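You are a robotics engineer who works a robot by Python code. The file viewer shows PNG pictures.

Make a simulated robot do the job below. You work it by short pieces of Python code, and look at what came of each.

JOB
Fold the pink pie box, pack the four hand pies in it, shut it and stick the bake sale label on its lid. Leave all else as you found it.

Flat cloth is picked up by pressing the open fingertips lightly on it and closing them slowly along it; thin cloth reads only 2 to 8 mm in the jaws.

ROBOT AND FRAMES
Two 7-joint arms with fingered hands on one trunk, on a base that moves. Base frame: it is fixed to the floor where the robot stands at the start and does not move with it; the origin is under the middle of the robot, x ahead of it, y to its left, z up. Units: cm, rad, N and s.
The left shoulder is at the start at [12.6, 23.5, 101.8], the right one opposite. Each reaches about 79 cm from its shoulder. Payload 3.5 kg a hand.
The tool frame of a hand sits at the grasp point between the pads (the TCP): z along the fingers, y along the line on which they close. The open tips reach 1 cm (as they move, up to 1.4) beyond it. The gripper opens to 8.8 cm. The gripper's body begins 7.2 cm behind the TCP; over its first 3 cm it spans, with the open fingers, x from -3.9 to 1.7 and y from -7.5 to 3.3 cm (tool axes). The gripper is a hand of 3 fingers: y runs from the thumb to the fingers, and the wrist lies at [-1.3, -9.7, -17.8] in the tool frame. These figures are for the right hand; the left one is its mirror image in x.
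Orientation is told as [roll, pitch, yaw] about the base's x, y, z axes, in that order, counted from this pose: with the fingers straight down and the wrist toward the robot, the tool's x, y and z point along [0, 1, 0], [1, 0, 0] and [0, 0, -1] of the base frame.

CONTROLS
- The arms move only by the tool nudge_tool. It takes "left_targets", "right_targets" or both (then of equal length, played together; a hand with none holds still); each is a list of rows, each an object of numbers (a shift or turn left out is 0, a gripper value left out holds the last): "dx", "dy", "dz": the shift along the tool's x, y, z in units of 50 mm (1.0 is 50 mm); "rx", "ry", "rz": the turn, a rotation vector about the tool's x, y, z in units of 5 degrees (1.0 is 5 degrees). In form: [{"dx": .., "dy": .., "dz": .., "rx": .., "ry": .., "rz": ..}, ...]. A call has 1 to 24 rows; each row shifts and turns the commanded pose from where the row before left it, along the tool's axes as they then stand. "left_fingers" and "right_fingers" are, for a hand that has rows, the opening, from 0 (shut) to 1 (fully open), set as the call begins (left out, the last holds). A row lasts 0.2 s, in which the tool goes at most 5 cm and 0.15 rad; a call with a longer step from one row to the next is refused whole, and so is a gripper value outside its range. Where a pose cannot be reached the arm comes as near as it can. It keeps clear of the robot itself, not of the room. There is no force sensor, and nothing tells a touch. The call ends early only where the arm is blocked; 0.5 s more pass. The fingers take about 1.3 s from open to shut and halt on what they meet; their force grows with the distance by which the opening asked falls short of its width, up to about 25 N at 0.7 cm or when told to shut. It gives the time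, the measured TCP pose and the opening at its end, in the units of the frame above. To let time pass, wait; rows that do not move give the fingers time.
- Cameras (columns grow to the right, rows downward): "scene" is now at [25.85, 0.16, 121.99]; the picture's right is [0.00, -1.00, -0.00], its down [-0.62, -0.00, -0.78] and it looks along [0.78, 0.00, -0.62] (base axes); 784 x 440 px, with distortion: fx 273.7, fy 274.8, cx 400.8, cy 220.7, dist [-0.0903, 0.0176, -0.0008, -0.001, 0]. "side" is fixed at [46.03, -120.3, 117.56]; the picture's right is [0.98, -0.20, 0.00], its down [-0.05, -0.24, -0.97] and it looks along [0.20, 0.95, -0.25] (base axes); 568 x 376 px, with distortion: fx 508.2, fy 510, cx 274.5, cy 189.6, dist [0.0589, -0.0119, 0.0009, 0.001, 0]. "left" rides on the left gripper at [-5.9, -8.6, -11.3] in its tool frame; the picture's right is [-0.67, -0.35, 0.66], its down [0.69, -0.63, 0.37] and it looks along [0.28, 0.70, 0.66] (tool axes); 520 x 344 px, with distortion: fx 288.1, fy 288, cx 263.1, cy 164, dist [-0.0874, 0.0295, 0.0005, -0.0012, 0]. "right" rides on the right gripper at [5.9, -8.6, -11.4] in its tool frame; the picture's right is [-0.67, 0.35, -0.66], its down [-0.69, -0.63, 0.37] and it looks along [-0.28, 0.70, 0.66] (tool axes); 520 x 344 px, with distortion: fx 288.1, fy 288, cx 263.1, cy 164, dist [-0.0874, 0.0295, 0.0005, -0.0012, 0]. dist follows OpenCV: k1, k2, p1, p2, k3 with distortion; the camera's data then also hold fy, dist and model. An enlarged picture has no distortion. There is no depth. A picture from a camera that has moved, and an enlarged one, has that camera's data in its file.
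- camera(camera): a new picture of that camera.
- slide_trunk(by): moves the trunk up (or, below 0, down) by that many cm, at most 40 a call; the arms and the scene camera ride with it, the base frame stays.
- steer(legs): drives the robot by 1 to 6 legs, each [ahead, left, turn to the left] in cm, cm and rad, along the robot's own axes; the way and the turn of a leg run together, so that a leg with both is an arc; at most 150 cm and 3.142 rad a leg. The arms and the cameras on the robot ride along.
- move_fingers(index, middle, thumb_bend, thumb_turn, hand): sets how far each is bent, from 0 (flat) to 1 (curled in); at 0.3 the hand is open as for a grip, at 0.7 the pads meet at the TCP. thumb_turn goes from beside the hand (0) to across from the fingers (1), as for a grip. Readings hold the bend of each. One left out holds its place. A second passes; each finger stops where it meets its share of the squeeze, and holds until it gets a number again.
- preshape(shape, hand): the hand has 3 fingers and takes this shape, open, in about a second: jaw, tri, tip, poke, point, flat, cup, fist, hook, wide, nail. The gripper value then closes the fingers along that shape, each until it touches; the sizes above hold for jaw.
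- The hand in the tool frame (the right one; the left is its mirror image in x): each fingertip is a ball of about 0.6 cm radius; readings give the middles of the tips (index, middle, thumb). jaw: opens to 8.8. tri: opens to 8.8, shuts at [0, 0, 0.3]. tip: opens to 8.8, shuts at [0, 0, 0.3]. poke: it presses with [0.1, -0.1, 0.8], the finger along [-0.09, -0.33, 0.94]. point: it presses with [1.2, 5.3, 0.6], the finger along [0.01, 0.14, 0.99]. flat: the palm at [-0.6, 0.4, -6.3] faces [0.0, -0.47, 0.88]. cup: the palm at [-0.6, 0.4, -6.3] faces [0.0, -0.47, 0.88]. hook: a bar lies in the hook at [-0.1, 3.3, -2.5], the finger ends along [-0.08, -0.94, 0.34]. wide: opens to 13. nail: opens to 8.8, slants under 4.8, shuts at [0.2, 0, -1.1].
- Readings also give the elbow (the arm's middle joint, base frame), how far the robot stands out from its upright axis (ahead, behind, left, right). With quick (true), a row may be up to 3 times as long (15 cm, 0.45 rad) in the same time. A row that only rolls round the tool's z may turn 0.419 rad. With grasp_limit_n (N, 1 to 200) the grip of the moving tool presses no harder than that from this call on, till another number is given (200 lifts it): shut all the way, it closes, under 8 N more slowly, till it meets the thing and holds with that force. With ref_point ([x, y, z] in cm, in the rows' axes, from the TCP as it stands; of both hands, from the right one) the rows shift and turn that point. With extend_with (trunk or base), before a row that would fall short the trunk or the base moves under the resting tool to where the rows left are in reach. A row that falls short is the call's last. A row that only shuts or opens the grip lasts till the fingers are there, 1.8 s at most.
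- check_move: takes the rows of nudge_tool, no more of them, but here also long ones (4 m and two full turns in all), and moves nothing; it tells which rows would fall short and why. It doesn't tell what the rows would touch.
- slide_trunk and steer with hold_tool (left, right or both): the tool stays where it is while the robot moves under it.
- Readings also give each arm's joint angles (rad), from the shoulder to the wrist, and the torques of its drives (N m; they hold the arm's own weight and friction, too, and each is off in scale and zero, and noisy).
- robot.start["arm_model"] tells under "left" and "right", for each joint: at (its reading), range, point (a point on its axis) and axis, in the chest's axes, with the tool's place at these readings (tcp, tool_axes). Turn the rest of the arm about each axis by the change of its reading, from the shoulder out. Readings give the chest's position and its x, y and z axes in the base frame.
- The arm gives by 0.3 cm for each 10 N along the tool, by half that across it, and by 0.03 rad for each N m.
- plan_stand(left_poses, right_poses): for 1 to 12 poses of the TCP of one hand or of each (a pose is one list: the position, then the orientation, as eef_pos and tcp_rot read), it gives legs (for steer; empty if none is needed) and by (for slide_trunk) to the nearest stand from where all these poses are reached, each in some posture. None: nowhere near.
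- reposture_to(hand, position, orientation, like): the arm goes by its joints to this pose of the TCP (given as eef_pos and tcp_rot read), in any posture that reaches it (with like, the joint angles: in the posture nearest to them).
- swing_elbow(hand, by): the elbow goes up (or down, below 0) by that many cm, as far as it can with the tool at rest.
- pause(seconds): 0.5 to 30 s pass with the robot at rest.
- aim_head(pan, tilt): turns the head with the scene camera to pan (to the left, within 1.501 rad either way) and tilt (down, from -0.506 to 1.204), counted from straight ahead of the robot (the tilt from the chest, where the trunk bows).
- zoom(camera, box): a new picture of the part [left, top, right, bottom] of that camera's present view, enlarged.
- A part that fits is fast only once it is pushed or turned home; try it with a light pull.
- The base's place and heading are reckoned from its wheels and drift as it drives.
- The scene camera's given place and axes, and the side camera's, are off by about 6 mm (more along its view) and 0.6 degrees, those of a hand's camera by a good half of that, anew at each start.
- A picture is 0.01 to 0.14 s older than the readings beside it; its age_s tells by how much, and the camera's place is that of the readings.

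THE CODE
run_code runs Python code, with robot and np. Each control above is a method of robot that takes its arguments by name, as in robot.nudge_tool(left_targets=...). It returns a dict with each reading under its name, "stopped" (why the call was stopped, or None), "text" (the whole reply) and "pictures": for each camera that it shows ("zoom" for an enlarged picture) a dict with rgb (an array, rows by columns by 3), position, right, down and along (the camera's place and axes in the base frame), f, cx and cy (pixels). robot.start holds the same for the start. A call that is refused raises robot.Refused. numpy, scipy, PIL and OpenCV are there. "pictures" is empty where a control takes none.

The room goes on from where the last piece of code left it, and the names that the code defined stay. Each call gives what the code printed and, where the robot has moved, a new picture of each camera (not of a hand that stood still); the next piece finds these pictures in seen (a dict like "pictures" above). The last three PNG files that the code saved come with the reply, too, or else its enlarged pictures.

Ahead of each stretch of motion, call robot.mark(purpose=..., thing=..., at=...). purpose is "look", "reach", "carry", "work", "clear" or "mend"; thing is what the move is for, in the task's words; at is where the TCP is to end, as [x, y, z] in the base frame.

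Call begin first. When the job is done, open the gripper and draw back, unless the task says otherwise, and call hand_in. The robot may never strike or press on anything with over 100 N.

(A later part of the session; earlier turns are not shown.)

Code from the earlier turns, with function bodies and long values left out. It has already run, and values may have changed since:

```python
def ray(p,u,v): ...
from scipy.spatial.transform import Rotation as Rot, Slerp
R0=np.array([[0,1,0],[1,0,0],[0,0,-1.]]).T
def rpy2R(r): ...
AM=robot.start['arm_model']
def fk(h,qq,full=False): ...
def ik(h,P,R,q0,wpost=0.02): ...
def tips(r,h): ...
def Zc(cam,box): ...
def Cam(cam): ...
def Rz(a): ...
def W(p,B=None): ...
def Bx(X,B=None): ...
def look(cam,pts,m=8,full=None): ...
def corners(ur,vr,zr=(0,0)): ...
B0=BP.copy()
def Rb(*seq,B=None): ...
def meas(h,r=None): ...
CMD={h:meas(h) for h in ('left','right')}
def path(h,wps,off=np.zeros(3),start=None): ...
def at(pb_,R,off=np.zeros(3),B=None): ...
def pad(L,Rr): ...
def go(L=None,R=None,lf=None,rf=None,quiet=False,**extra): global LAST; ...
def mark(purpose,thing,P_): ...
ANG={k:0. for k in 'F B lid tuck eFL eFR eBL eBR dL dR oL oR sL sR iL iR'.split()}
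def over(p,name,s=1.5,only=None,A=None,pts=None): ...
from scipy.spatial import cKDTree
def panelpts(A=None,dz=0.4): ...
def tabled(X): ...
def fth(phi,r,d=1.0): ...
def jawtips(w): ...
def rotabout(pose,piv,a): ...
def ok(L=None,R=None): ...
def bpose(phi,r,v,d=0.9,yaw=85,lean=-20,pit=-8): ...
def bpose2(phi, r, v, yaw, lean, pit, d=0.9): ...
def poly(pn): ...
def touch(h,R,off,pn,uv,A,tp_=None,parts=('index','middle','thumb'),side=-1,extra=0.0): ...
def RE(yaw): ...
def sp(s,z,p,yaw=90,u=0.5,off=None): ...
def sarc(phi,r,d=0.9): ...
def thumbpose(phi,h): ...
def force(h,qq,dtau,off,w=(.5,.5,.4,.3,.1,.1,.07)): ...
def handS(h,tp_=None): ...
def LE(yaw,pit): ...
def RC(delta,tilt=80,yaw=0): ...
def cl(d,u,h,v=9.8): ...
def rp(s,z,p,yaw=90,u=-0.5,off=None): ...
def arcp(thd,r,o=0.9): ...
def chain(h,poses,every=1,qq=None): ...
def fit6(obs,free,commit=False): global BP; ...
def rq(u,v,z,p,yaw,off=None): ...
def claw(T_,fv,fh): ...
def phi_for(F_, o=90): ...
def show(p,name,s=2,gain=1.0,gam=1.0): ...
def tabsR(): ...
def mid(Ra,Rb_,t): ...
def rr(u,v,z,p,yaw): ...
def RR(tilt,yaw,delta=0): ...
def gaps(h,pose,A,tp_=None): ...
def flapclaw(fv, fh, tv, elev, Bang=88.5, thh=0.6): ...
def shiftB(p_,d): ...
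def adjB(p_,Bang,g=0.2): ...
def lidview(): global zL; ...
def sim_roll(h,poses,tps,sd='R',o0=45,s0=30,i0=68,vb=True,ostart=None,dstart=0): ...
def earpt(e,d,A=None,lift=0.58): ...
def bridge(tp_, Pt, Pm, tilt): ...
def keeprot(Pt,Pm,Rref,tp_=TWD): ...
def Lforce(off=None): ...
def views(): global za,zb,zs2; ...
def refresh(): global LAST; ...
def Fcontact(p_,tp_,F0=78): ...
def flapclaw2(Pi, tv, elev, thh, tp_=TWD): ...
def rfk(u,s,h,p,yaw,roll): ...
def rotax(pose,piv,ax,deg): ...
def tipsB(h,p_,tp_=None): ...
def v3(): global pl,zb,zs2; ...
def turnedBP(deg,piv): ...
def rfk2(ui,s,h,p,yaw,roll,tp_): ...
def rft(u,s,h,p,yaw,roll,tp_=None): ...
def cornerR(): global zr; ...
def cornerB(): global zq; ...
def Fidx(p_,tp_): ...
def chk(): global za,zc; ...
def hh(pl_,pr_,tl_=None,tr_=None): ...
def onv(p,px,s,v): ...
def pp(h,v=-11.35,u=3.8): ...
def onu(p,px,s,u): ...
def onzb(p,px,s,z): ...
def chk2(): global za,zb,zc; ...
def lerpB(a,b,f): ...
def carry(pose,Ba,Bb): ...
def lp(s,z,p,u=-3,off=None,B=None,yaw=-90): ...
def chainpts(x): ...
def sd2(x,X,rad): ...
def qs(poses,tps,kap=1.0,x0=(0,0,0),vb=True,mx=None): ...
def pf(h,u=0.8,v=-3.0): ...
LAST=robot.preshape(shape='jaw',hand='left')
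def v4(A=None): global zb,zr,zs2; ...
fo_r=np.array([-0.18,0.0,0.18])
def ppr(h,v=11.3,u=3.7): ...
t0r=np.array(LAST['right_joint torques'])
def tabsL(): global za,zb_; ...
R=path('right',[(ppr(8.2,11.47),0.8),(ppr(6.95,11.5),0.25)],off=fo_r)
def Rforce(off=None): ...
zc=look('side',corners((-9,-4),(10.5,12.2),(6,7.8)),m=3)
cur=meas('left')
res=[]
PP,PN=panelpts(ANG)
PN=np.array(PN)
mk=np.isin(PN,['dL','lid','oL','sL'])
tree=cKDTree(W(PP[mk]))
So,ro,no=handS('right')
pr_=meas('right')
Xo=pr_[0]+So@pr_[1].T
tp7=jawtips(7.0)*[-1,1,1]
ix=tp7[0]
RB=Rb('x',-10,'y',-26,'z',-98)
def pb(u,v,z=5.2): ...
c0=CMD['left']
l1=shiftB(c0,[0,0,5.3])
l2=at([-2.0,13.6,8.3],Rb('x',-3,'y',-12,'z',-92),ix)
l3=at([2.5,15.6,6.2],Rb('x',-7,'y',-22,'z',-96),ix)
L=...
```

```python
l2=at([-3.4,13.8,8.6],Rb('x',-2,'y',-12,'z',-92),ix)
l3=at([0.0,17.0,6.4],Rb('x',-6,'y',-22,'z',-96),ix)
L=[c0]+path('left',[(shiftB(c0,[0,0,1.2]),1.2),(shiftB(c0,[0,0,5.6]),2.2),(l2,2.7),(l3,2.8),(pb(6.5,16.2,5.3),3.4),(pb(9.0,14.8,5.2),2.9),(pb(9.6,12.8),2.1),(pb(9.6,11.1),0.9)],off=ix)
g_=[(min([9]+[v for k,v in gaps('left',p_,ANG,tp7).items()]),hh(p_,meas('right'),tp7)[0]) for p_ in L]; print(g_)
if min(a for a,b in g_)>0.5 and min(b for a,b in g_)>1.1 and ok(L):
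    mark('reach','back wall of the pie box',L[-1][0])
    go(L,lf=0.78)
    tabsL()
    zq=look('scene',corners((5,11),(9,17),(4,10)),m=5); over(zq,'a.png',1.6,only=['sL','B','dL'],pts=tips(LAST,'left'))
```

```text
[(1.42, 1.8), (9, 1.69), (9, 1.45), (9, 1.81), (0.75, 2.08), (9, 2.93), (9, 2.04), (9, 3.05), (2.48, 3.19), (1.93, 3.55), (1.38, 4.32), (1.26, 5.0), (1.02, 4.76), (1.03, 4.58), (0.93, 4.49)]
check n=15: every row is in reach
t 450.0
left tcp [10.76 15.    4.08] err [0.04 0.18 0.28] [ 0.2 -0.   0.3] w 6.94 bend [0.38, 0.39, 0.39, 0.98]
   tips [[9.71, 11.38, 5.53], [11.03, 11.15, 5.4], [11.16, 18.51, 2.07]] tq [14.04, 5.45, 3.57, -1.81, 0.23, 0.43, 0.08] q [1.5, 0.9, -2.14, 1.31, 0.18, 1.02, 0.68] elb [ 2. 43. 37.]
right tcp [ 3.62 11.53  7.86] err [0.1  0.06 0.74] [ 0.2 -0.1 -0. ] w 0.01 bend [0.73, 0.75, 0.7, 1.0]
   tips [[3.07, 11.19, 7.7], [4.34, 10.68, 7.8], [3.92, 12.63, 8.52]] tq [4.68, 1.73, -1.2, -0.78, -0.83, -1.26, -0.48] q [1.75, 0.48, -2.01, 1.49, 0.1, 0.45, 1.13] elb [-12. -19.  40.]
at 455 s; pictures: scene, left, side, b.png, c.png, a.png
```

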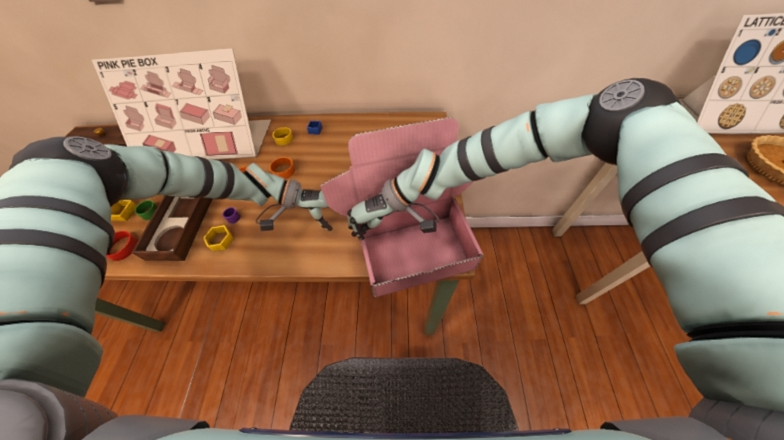

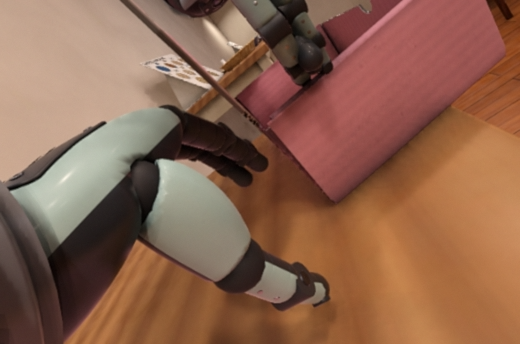

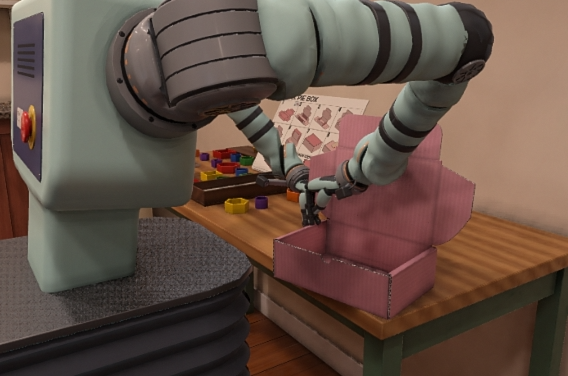

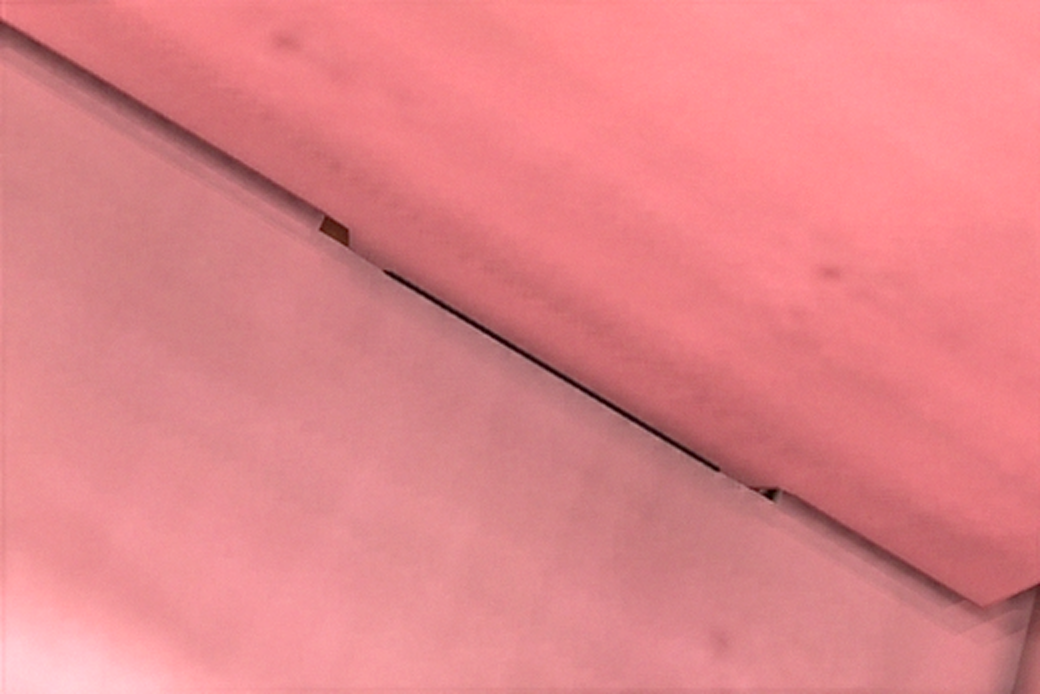

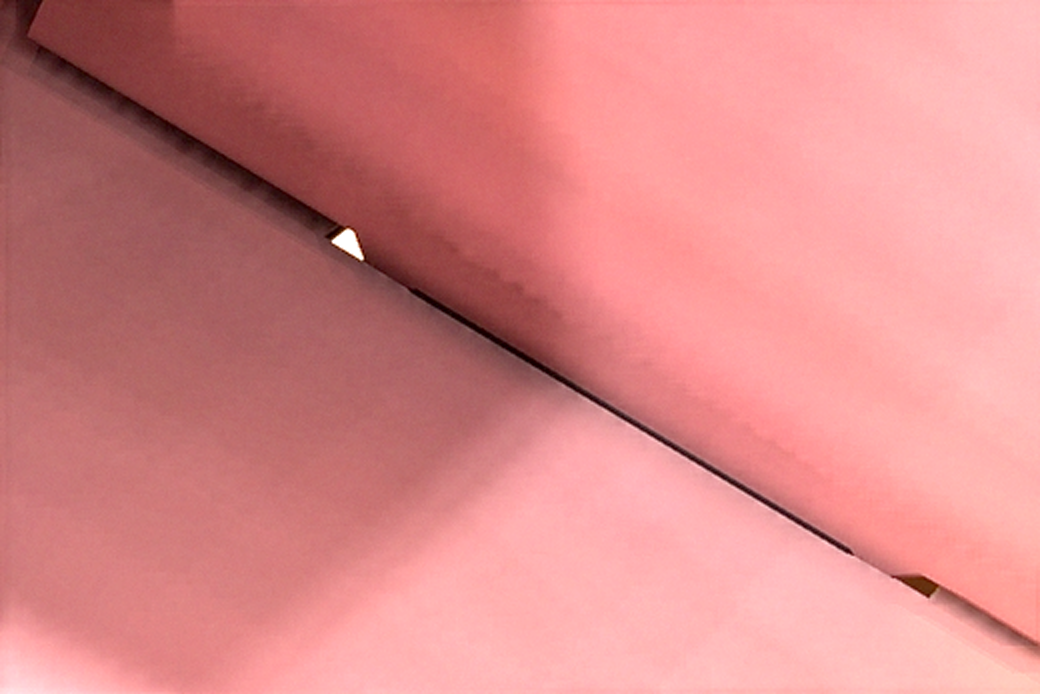

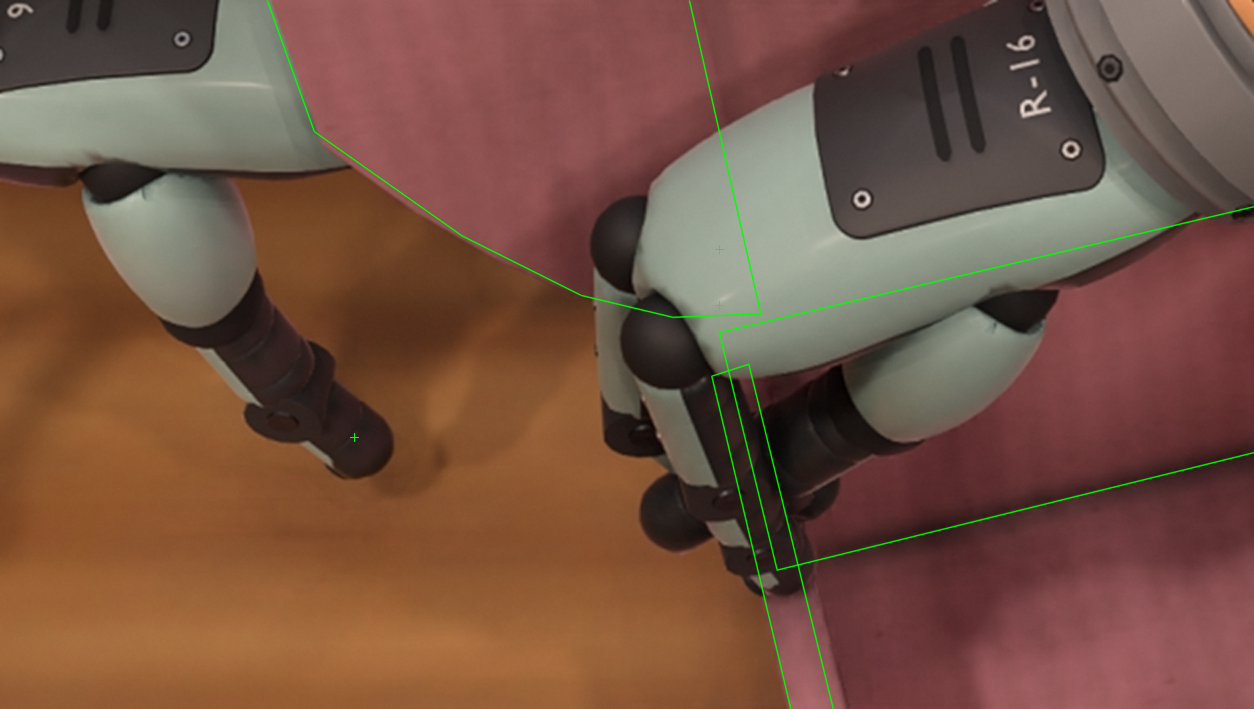

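```python
L=path('left',[(pb(9.2,10.7,5.1),0.6),(pb(8.05,10.7,5.1),0.3)],off=ix)
R=[CMD['right']]*2+path('right',[(ppr(6.65,11.5),0.1)],off=fo_r)
mark('work','back wall of the pie box',L[-1][0])
go(L+[L[-1]]*2,R); print(Rforce())
tabsL(); zc=look('side',corners((6.3,9.3),(-12.2,-10.6),(6.0,8.2)),m=5); show(zc,'a.png',1.8,1.8,0.8)
```

```text
t 457.3
left tcp [ 9.25 14.51  3.88] err [0.08 0.09 0.18] [ 0.1 -0.1  0.6] w 6.77 bend [0.39, 0.39, 0.39, 0.98]
   tips [[8.32, 10.9, 5.38], [9.54, 10.67, 5.2], [9.63, 18.02, 1.87]] tq [12.74, 3.66, 3.47, 0.78, -0.12, 0.94, 0.13] q [1.5, 0.92, -2.13, 1.39, 0.21, 0.95, 0.68] elb [ 3. 43. 37.]
right tcp [ 3.42 11.65  7.78] err [-0.1   0.18  0.96] [0.3 0.3 0.2] w 0.01 bend [0.73, 0.76, 0.7, 1.0]
   tips [[2.89, 11.29, 7.64], [4.18, 10.69, 7.74], [3.73, 12.75, 8.44]] tq [3.67, 1.83, -3.17, -1.8, -1.24, -2.39, -0.78] q [1.75, 0.47, -2.01, 1.49, 0.11, 0.45, 1.13] elb [-12. -19.  41.]
(array([-5.518, -3.48 , 24.305]), array([ 1.72,  0.38, -0.17,  1.29, -0.03, -0.17, -0.26]))
at 462 s; pictures: scene, left, side, b.png, c.png, a.png
```

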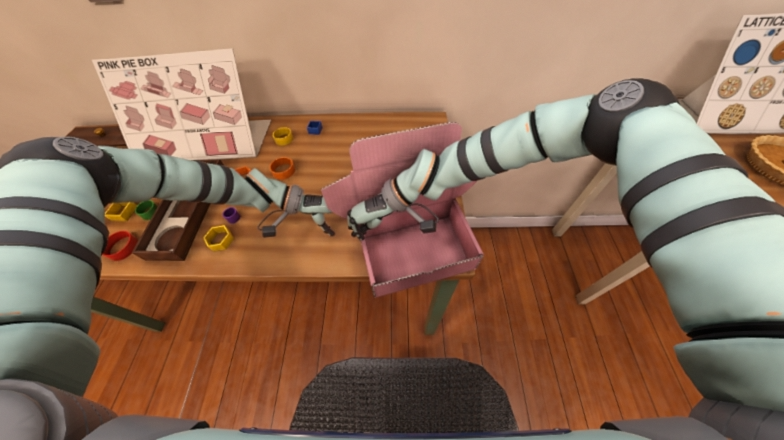

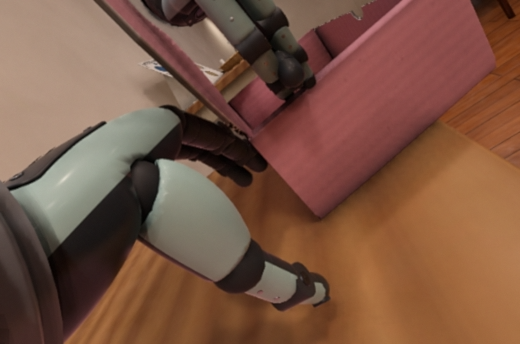

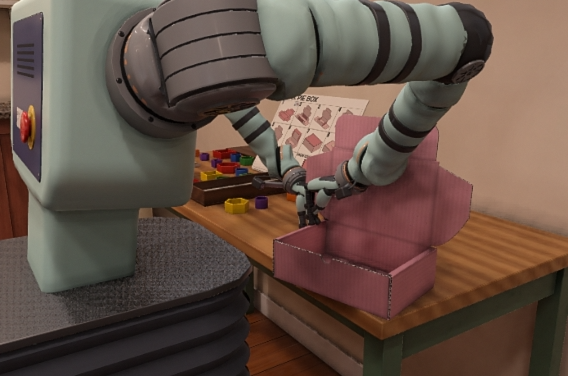

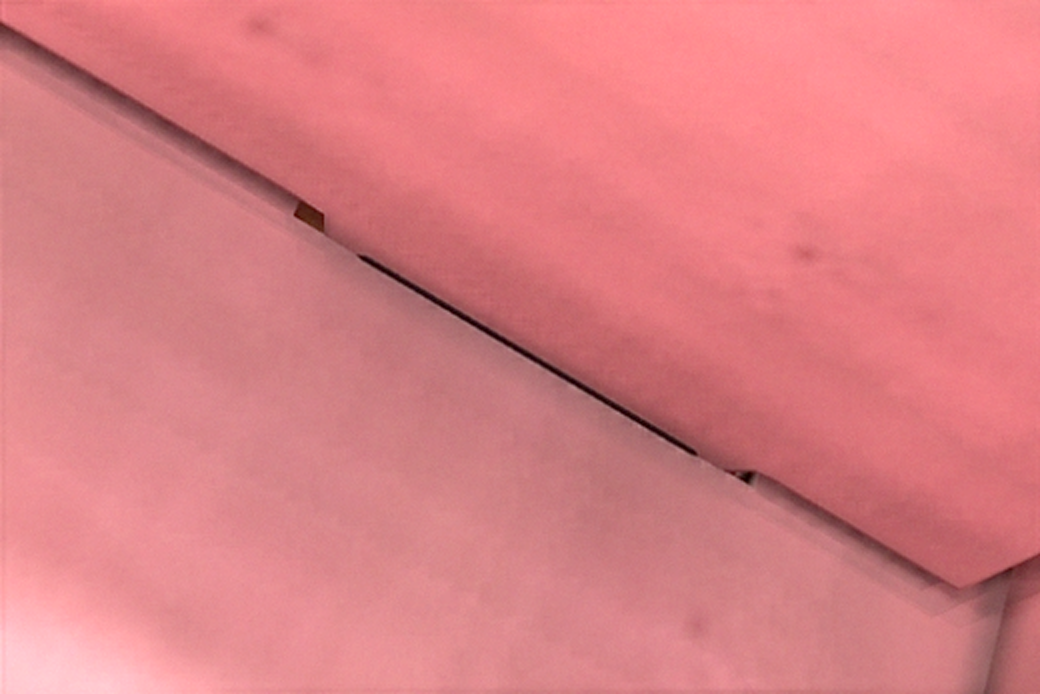

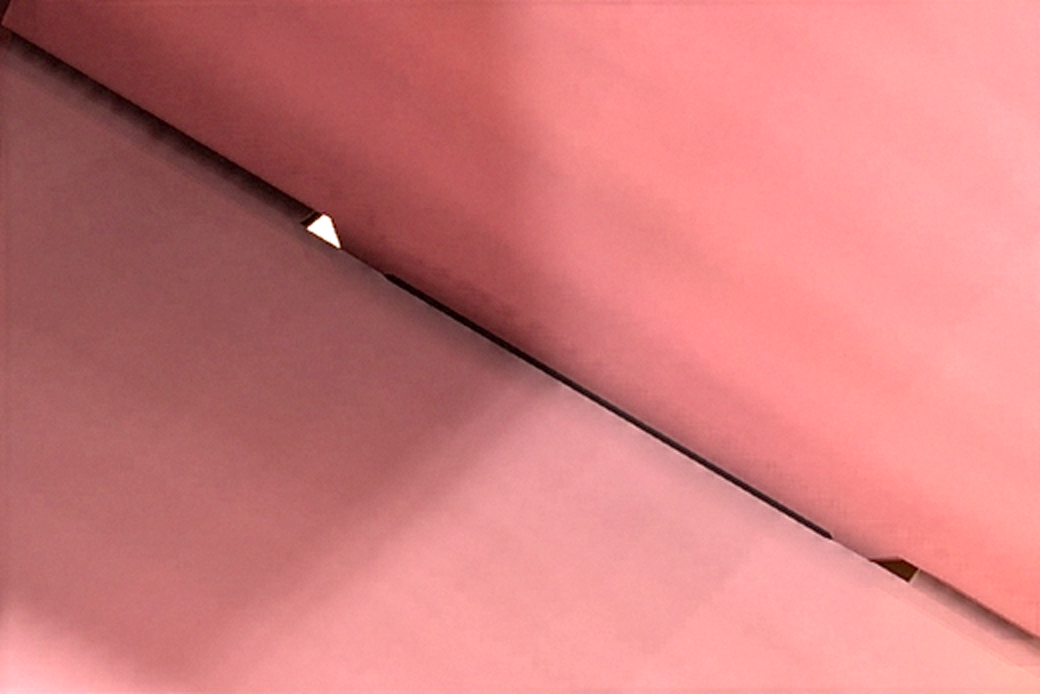

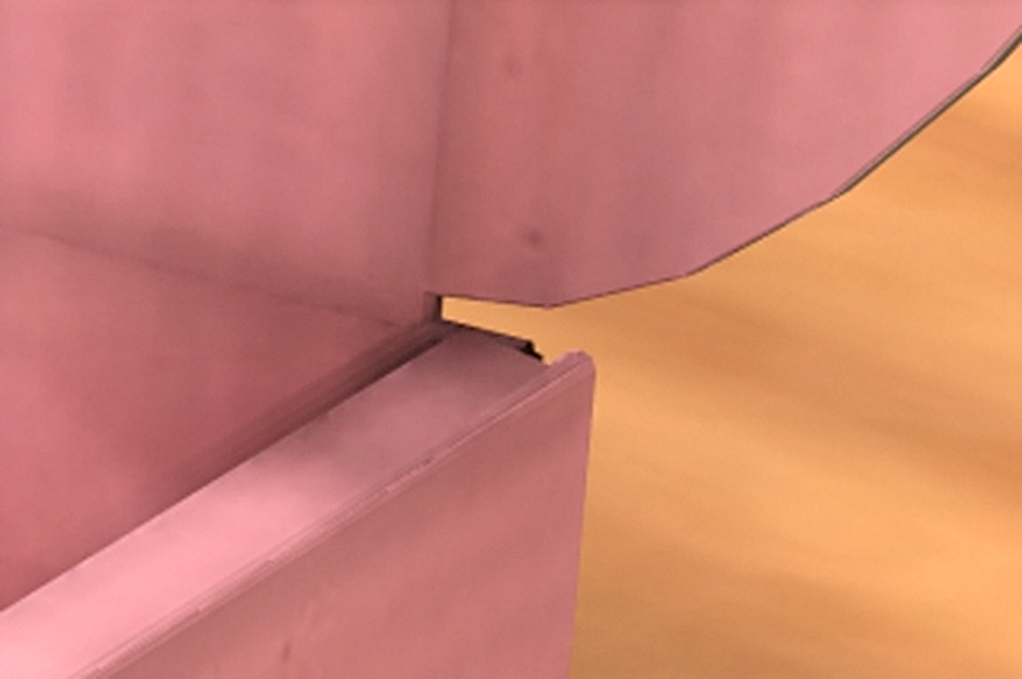

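```python
zc=look('side',corners((-8.2,-7),(10.9,12.1),(6.5,7.5)),m=2); show(zc,'a.png',1.8,2.2,0.75)
zd=look('side',corners((-8.2,-7),(-12.1,-10.9),(6.5,7.5)),m=2); show(zd,'b.png',1.8,2.2,0.75)
ze=look('left',corners((6.5,8.6),(10.9,12.1),(6.5,7.5)),m=4); show(ze,'c.png',2,2.0,0.8)
print(Bx(zc['position']),Bx(ze['position']))
```

```text
[-72.827 -45.57   39.392] [ 7.17  28.035 10.865]
at 468 s; pictures: a.png, b.png, c.png
```

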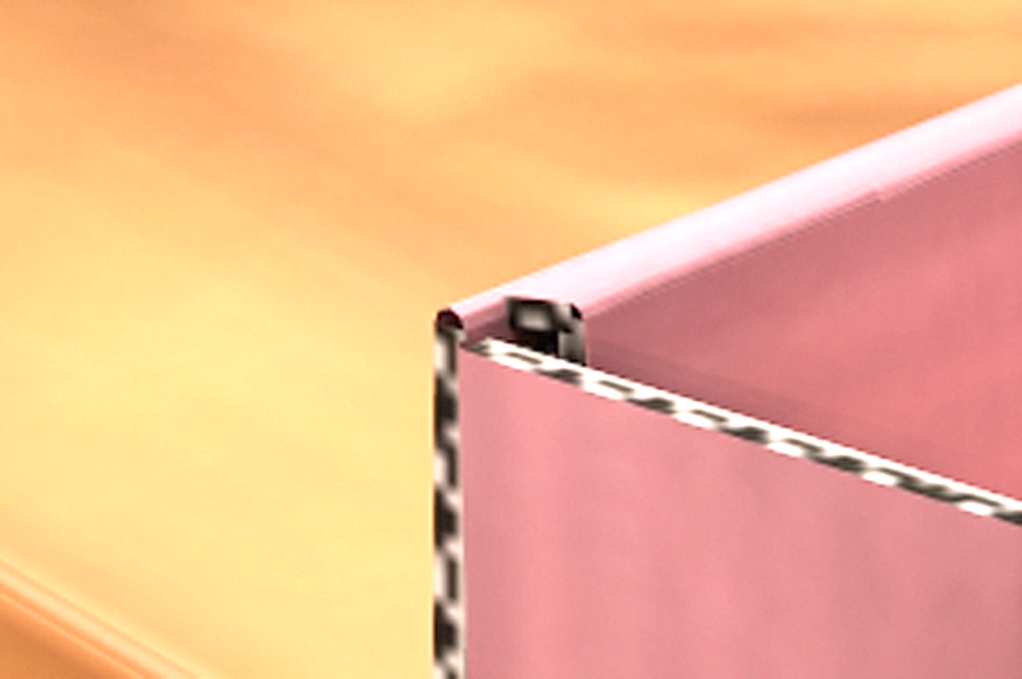

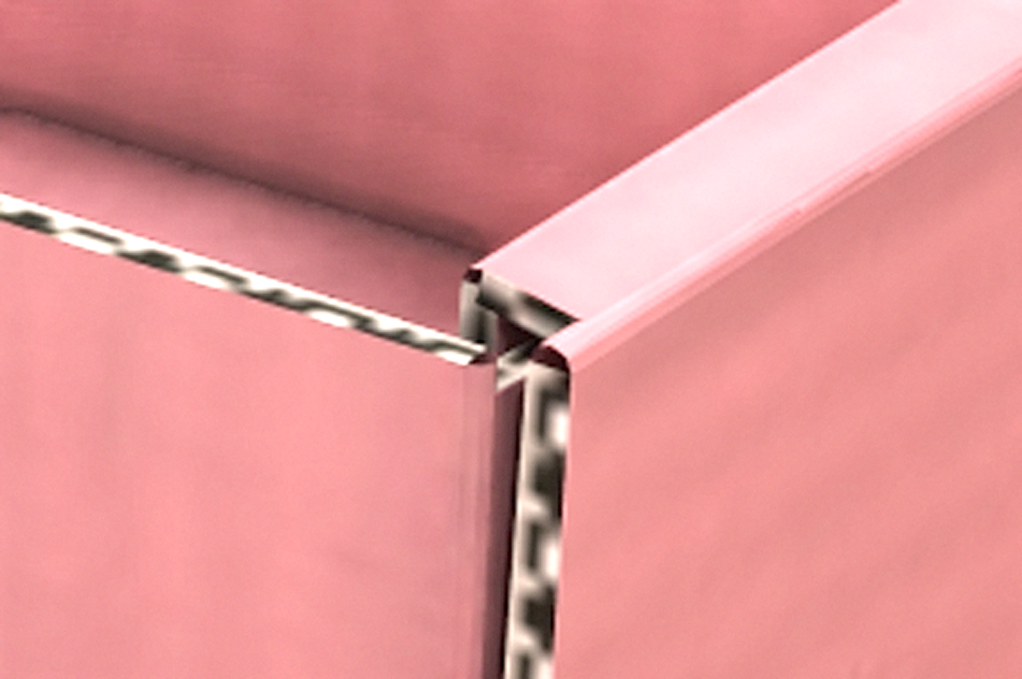

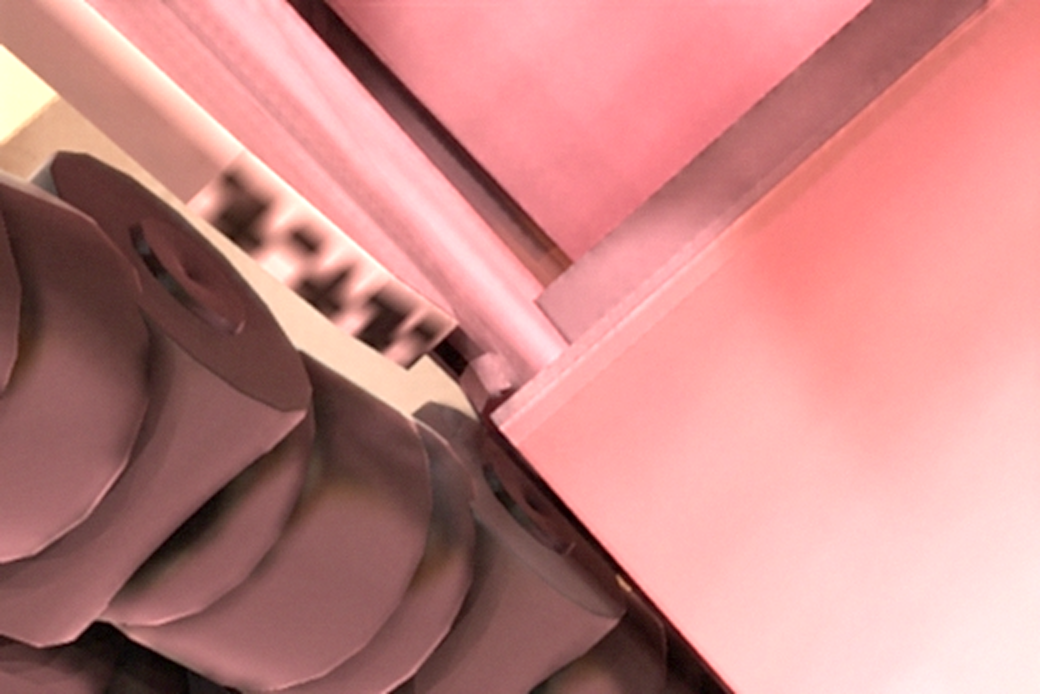

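```python
ANG.update(B=89.8,sL=80,iL=100,sR=80,iR=100)
print(gaps('right',meas('right'),ANG))
mark('look','hand pies',meas('left')[0])
LAST=robot.aim_head(pan=0.85,tilt=0.6)
ps=Cam('scene'); show(ps,'a.png',2)
print(Bx(ps['position'],B0))
zt=look('scene',W([[u,v,0] for u in (-14,22) for v in (66,122)],B0),m=6); show(zt,'b.png',1.8)
zL=Zc('side',[320,105,480,215]); show(zL,'c.png',1.8,1.3,0.9)
```

```text
{'wrist/tuck': -0.76, 'flange/lid': -0.29, 'index/iL': -0.02, 'wrist/lid': 0.17, 'middle/iL': 0.32, 'thumb/oL': 1.12, 'palm/lid': 1.22, 'thumb/iL': 1.38}
[-42.104  -5.796  60.132]
at 474 s; pictures: scene, side, a.png, b.png, c.png
```

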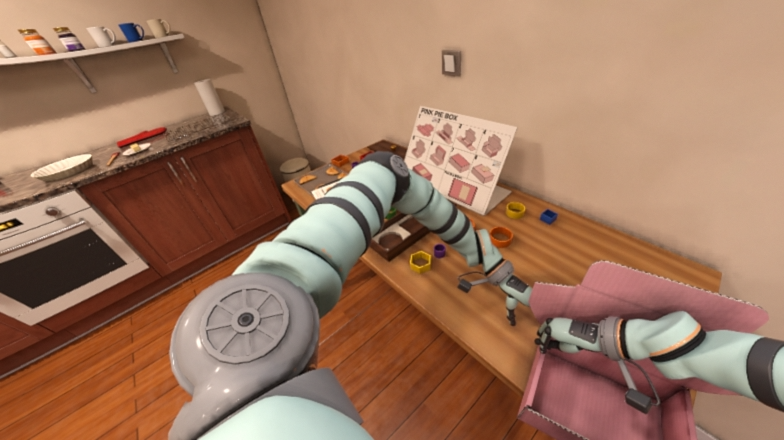

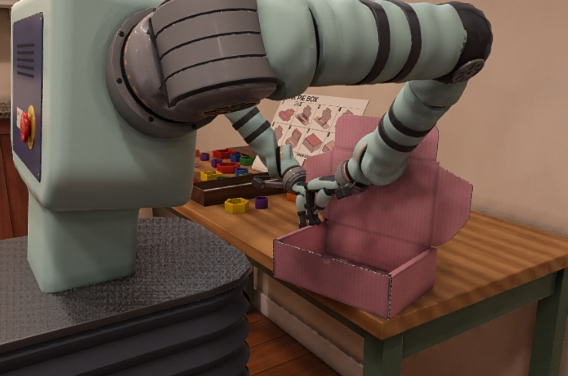

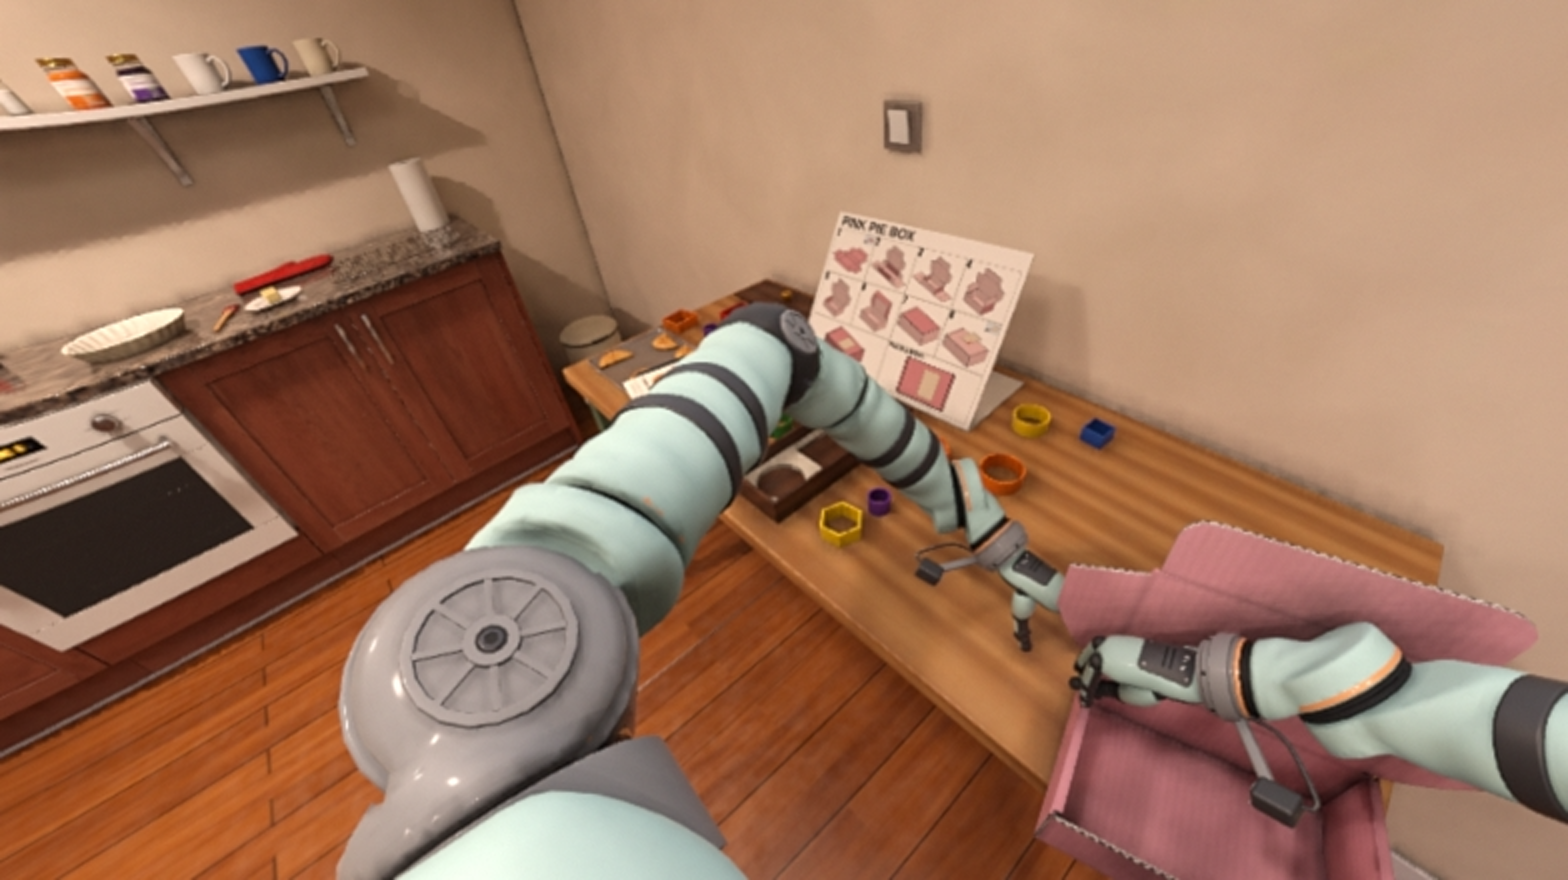

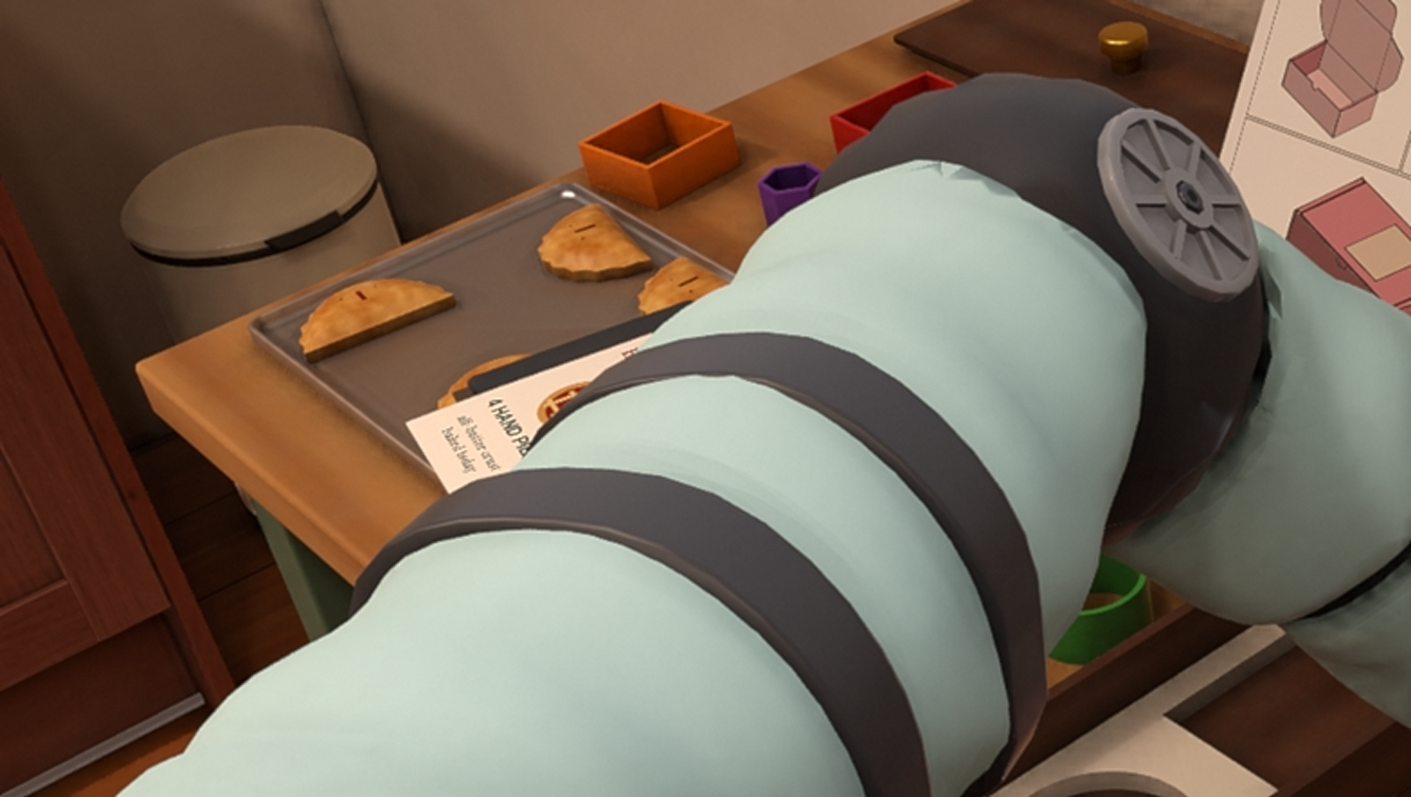

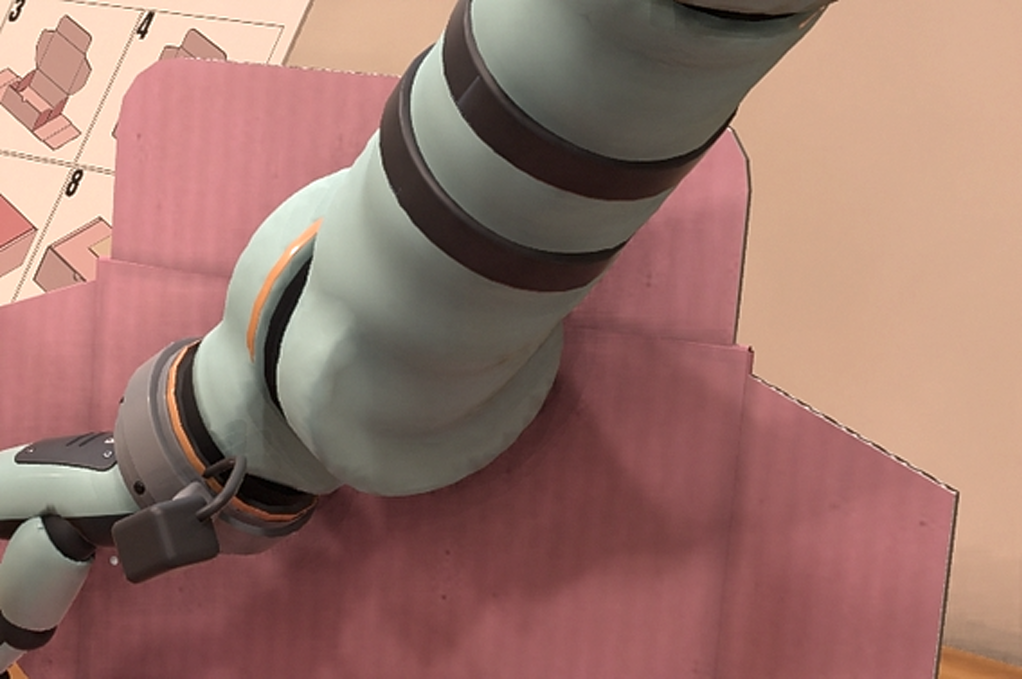

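```python
def onT(p,px,s,z):
    o,d=ray(p,(px[0]+.5)/s-.5,(px[1]+.5)/s-.5); o=Bx(o,B0); d=d@Rz(B0[3]); return o+d*(z-o[2])/d[2]
for nm,px,z in (('A end1',(305,352),0.9),('A end2',(454,294),0.9),('A slit',(362,296),2),('B end1',(598,205),0.9),('B end2',(650,260),0.9),('B slit',(585,229),2),('C slit',(686,282),2),('D edge',(470,372),1),('tray c1',(252,324),1),('tray c2',(570,184),1),('table corner',(138,364),-0.3),('label c',(406,422),8)):
    print(nm,onT(zt,px,1.8,z).round(1))
for nm,px,z in (('yellow hex',(841,520),2.5),('purple',(879,495),2.5),('orange',(1002,468),2.5),('yellow',(1031,414),2.5),('blue',(1098,428),2.5),('sorter corner',(783,520),-0.3),('card corner',(968,428),-0.3)):
    print(nm,onT(ps,px,2,z).round(1))
cp=np.array(LAST['chest position']); cR=np.array(LAST['chest axes']).T
am=robot.start['arm_model']['left']; print(am if not isinstance(am,dict) else {k:(v if k in('tcp',) else '...') for k,v in am.items()})
P_,R_,pts,axs=fk('left',np.array(LAST['left_joint angles']),True); print(Bx(cp+pts@cR.T,B0).round(1), Bx(np.r_[LAST['robot x, y, heading'][:2],0],B0))
```

```text
A end1 [-10.1 106.    0.9]
A end2 [ -2.  105.    0.9]
A slit [ -6.1 106.8   2. ]
B end1 [  8.2 107.4   0.9]
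B end2 [ 6.7 99.6  0.9]
B slit [  5.4 103.5   2. ]
C slit [ 5.8 94.1  2. ]
D edge [-5.5 97.   1. ]
tray c1 [-10.8 110.9   1. ]
tray c2 [  8.4 110.8   1. ]
table corner [-16.1 114.5  -0.3]
label c [-13.7  83.3   8. ]
yellow hex [-6.8 33.4  2.5]
purple [ 0.4 32.8  2.5]
orange [17.2 22.7  2.5]
yellow [31.9 26.4  2.5]
blue [35.6 16.4  2.5]
sorter corner [-11.   41.7  -0.3]
card corner [25.  34.  -0.3]
{'at': '...', 'range': '...', 'point': '...', 'axis': '...', 'slides': '...', 'tcp': [37.14, 29.82, 15.95], 'tool_axes': '...'}
[[-48.3   5.4  37.6]
 [-46.   11.6  39.1]
 [-38.5  16.6  39.2]
 [-20.   26.9  37.2]
 [-13.4  25.2  30.6]
 [ -3.8  17.7  15.4]
 [ -3.9  12.7  13. ]] [-53.337 -11.661 -78.19 ]
at 474 s; pictures: none, as the robot has not moved
```

```python
def R2rpy(R):
    return Rot.from_matrix(R@R0.T).as_euler('xyz')
print(np.abs(rpy2R(R2rpy(meas('left')[1]))-meas('left')[1]).max())
def TPose(u,v,z,*seq): return at([u,v,z],Rb(*seq,B=B0),B=B0)
def p6(p_): return [float(x) for x in np.r_[p_[0],R2rpy(p_[1])]]
pies=[TPose(-6,107,1.3,'z',90),TPose(5.5,103.5,1.3,'z',-10),TPose(5.8,94,1.3,'z',10),TPose(-6,95,1.3,'z',90)]
for bu,bv in ((-6,13),(-6,16)):
    boxp=[TPose(bu+1,bv-6,1.3,'z',-70),TPose(bu-2,bv+5,1.3,'z',-70),TPose(bu-2,bv-6,12,'z',-70)]
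    r=robot.plan_stand(left_poses=[p6(p_) for p_ in pies+boxp]); print(bu,bv,r['text'][:300])
def chest_at(ur,vr,hd=0,dz=0):
    x,y,th=LAST['robot x, y, heading']; cp=np.array(LAST['chest position']); cR=np.array(LAST['chest axes']).T
    loc=Rz(-th)@(cp-[x,y,0]); lR=Rz(-th)@cR; o=W([ur,vr,0],B0); th2=B0[3]+np.radians(hd)
    return np.r_[o[:2],dz]+Rz(th2)@loc, Rz(th2)@lR
def ikc(h,pose,ch,seeds):
    best=None
    for q0 in seeds:
        qq,e1,e2=ik(h,ch[1].T@(pose[0]-ch[0]),ch[1].T@pose[1],np.array(q0,float),0.01)
        if best is None or e1+20*e2<best[1]+20*best[2]-0.02: best=(qq,e1,e2)
    return best
print(np.array(AM['left']['range']).round(2).tolist())
seeds=[[1.5,0.9,-2.1,1.3,0.2,1.0,0.7],[1.5,1.6,-1.8,1.0,0.2,0.5,0.0],[1.2,0.3,-1.8,1.0,0.2,0.5,1.0]]
for ur,vr in ((-53,33),(-45,33),(-45,40),(-45,45),(-42,40)):
    ch=chest_at(ur,vr); print(ur,vr,[round(ikc('left',p_,ch,seeds)[1],1) for p_ in pies+boxp],[round(ikc('left',p_,ch,seeds)[0][3],1) for p_ in pies+boxp])
```

```text
3.3306690738754696e-16
-6 13 legs: [[22.5, 45.0, 0.0], [0.0, 0.0, -0.262]]
by: -10.0
-6 16 legs: [[15.0, 52.5, 0.0], [0.0, 0.0, -0.262]]
by: 0.0
[[-1.15, 2.97], [-0.4, 2.57], [-2.57, 2.57], [0.03, 2.51], [-2.86, 2.86], [-2.86, 2.86], [-3.0, 3.0]]
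-53 33 [0.4, 5.6, 0.3, 0.0, 0.0, 0.0, 0.0] [0.2, 0.2, 0.2, 1.2, 0.7, 1.4, 1.2]
-45 33 [0.0, 2.6, 0.0, 0.0, 0.0, 0.0, 0.0] [1.0, 0.2, 1.0, 1.5, 1.2, 1.7, 1.5]
-45 40 [0.0, 0.0, 0.0, 0.0, 0.0, 0.0, 0.0] [1.3, 0.5, 1.3, 1.7, 0.7, 1.5, 1.1]
-45 45 [0.0, 0.0, 0.0, 0.0, 2.7, 0.0, 0.0] [1.5, 0.9, 1.5, 1.8, 0.6, 1.2, 0.7]
-42 40 [0.0, 0.0, 0.0, 0.0, 0.0, 0.0, 0.0] [1.4, 0.8, 1.5, 1.8, 0.9, 1.6, 1.2]
at 477 s; pictures: scene, side
```

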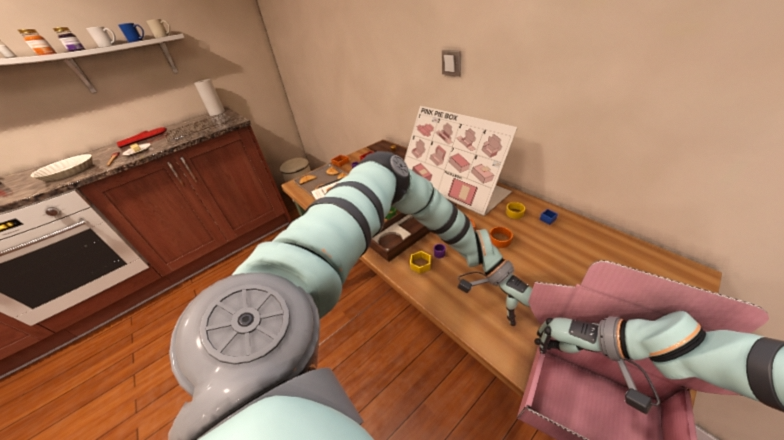

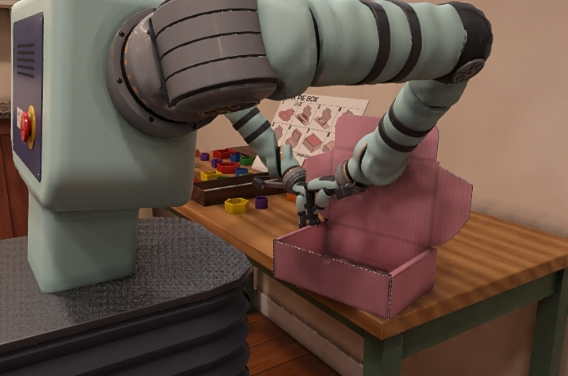

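```python
RG=Rb('y',-3,'z',90)
def gw(z,u=0.2): return at([u,11.48,z],RG)
r1=at([2.6,11.4,8.9],Rb('y',-13,'z',85),fo_r)
Ra=path('right',[(ppr(8.3,11.45),0.9),(r1,1.2),(gw(9.1),1.3)])
Rb_=path('right',[(gw(4.6),1.6)],start=gw(9.1))
TJ3=jawtips(3.1)
for p_ in Ra: print(Bx(p_[0]).round(1),gaps('right',p_,ANG))
for p_ in Rb_: print(Bx(p_[0]).round(1),gaps('right',p_,ANG,TJ3))
lw=TPose(-14,30,16.5,'z',72)
m1=at([7.5,20,10],Rb('x',-4,'y',-16,'z',-88),ix)
m2=TPose(-11.5,19,15,'z',-20)
L=path('left',[(pb(9.2,11.0,5.2),1.2),(pb(9.4,15.5,5.6),2.3),(m1,3.2),(m2,4),(lw,4)],off=ix)
print(len(Ra),len(Rb_),len(L))
Rall=Ra+Rb_
Lp_,Rp_,n=pad(L,Rall)
print([(gaps('left',a,ANG,tp7),hh(a,b,tp7,TJ3)[0]) for a,b in zip(Lp_,Rp_)])
chain('left',L,3); ok(L,Rall)
```

```text
[ 3.5 11.4  7.6] {'wrist/tuck': -0.73, 'flange/lid': -0.27, 'index/iL': -0.1, 'wrist/lid': 0.17, 'middle/sL': 0.37, 'middle/iL': 0.69, 'thumb/oL': 0.88, 'thumb/iL': 1.19, 'palm/lid': 1.19}
[ 3.5 11.4  8.5] {'wrist/tuck': -0.73, 'flange/lid': -0.28, 'wrist/lid': 0.17, 'index/iL': 0.69, 'middle/iL': 1.03, 'palm/lid': 1.2}
[ 3.  11.4  8.8] {'wrist/tuck': -0.34, 'flange/lid': 0.15, 'wrist/lid': 0.6, 'index/iL': 1.01, 'middle/iL': 1.31}
[ 2.4 11.4  9.1] {'wrist/tuck': 0.06, 'flange/lid': 0.61, 'wrist/lid': 1.04, 'index/iL': 1.32}
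[ 1.3 11.4  9.1] {'wrist/tuck': 0.55, 'index/iL': 1.37, 'flange/lid': 1.38}
[ 0.2 11.5  9.1] {'wrist/tuck': 1.1, 'index/iL': 1.41}
[ 0.2 11.5  7.6] {'wrist/tuck': 1.1, 'thumb/sL': 1.13, 'index/sL': 1.3, 'middle/sL': 1.3}
[ 0.2 11.5  6.1] {'wrist/tuck': 1.1, 'middle/eBL': 1.2, 'thumb/eFL': 1.22, 'index/eBL': 1.35, 'thumb/sL': 1.37, 'index/sL': 1.59}
[ 0.2 11.5  4.6] {'wrist/lid': 1.09, 'thumb/eFL': 1.18, 'middle/eBL': 1.2, 'index/eBL': 1.31}
6 3 27
[({'index/oL': 0.99, 'index/dL': 1.47, 'thumb/table': 1.28}, 3.94), ({'index/dL': 1.57, 'thumb/table': 1.48}, 3.96), ({'thumb/table': 1.68}, 5.19), ({}, 5.43), ({}, 5.9), ({}, 6.66), ({}, 7.69), ({}, 9.1), ({}, 10.81), ({}, 12.23), ({}, 13.68), ({}, 15.13), ({}, 16.59), ({}, 18.03), ({}, 19.2), ({}, 20.34), ({}, 21.49), ({}, 21.25), ({}, 21.03), ({}, 20.87), ({}, 20.8), ({}, 20.86), ({}, 21.09), ({}, 21.52), ({}, 22.18), ({}, 23.07), ({}, 24.22)]
0 [ 1.49  0.89 -2.14  1.29  0.17  1.03  0.68] 0.0 0.0
3 [ 1.56  1.1  -2.2   1.51  0.17  0.92  0.68] 0.0 0.0
6 [ 1.79  1.38 -2.35  1.91  0.29  0.46  0.87] 0.0 0.0
9 [ 2.01  1.53 -2.52  2.1   0.45  0.09  1.1 ] 0.0 0.0
12 [ 2.04  1.71 -2.41  2.25  0.98 -0.4   1.01] 0.0 0.0
15 [ 2.04  1.79 -2.36  2.36  0.92 -0.77  1.51] 0.0 0.0
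18 [ 2.04  1.8  -2.35  2.43  0.96 -1.1   1.96] 0.0 0.0
21 [ 2.06  1.75 -2.35  2.42  1.14 -1.38  2.36] 0.0 0.0
24 [ 2.1   1.67 -2.37  2.35  1.39 -1.58  2.69] 0.0 0.0
26 [ 2.12  1.63 -2.38  2.26  1.56 -1.66  2.86] 0.0 0.0
check n=27: every row is in reach
at 479 s; pictures: scene, side
```

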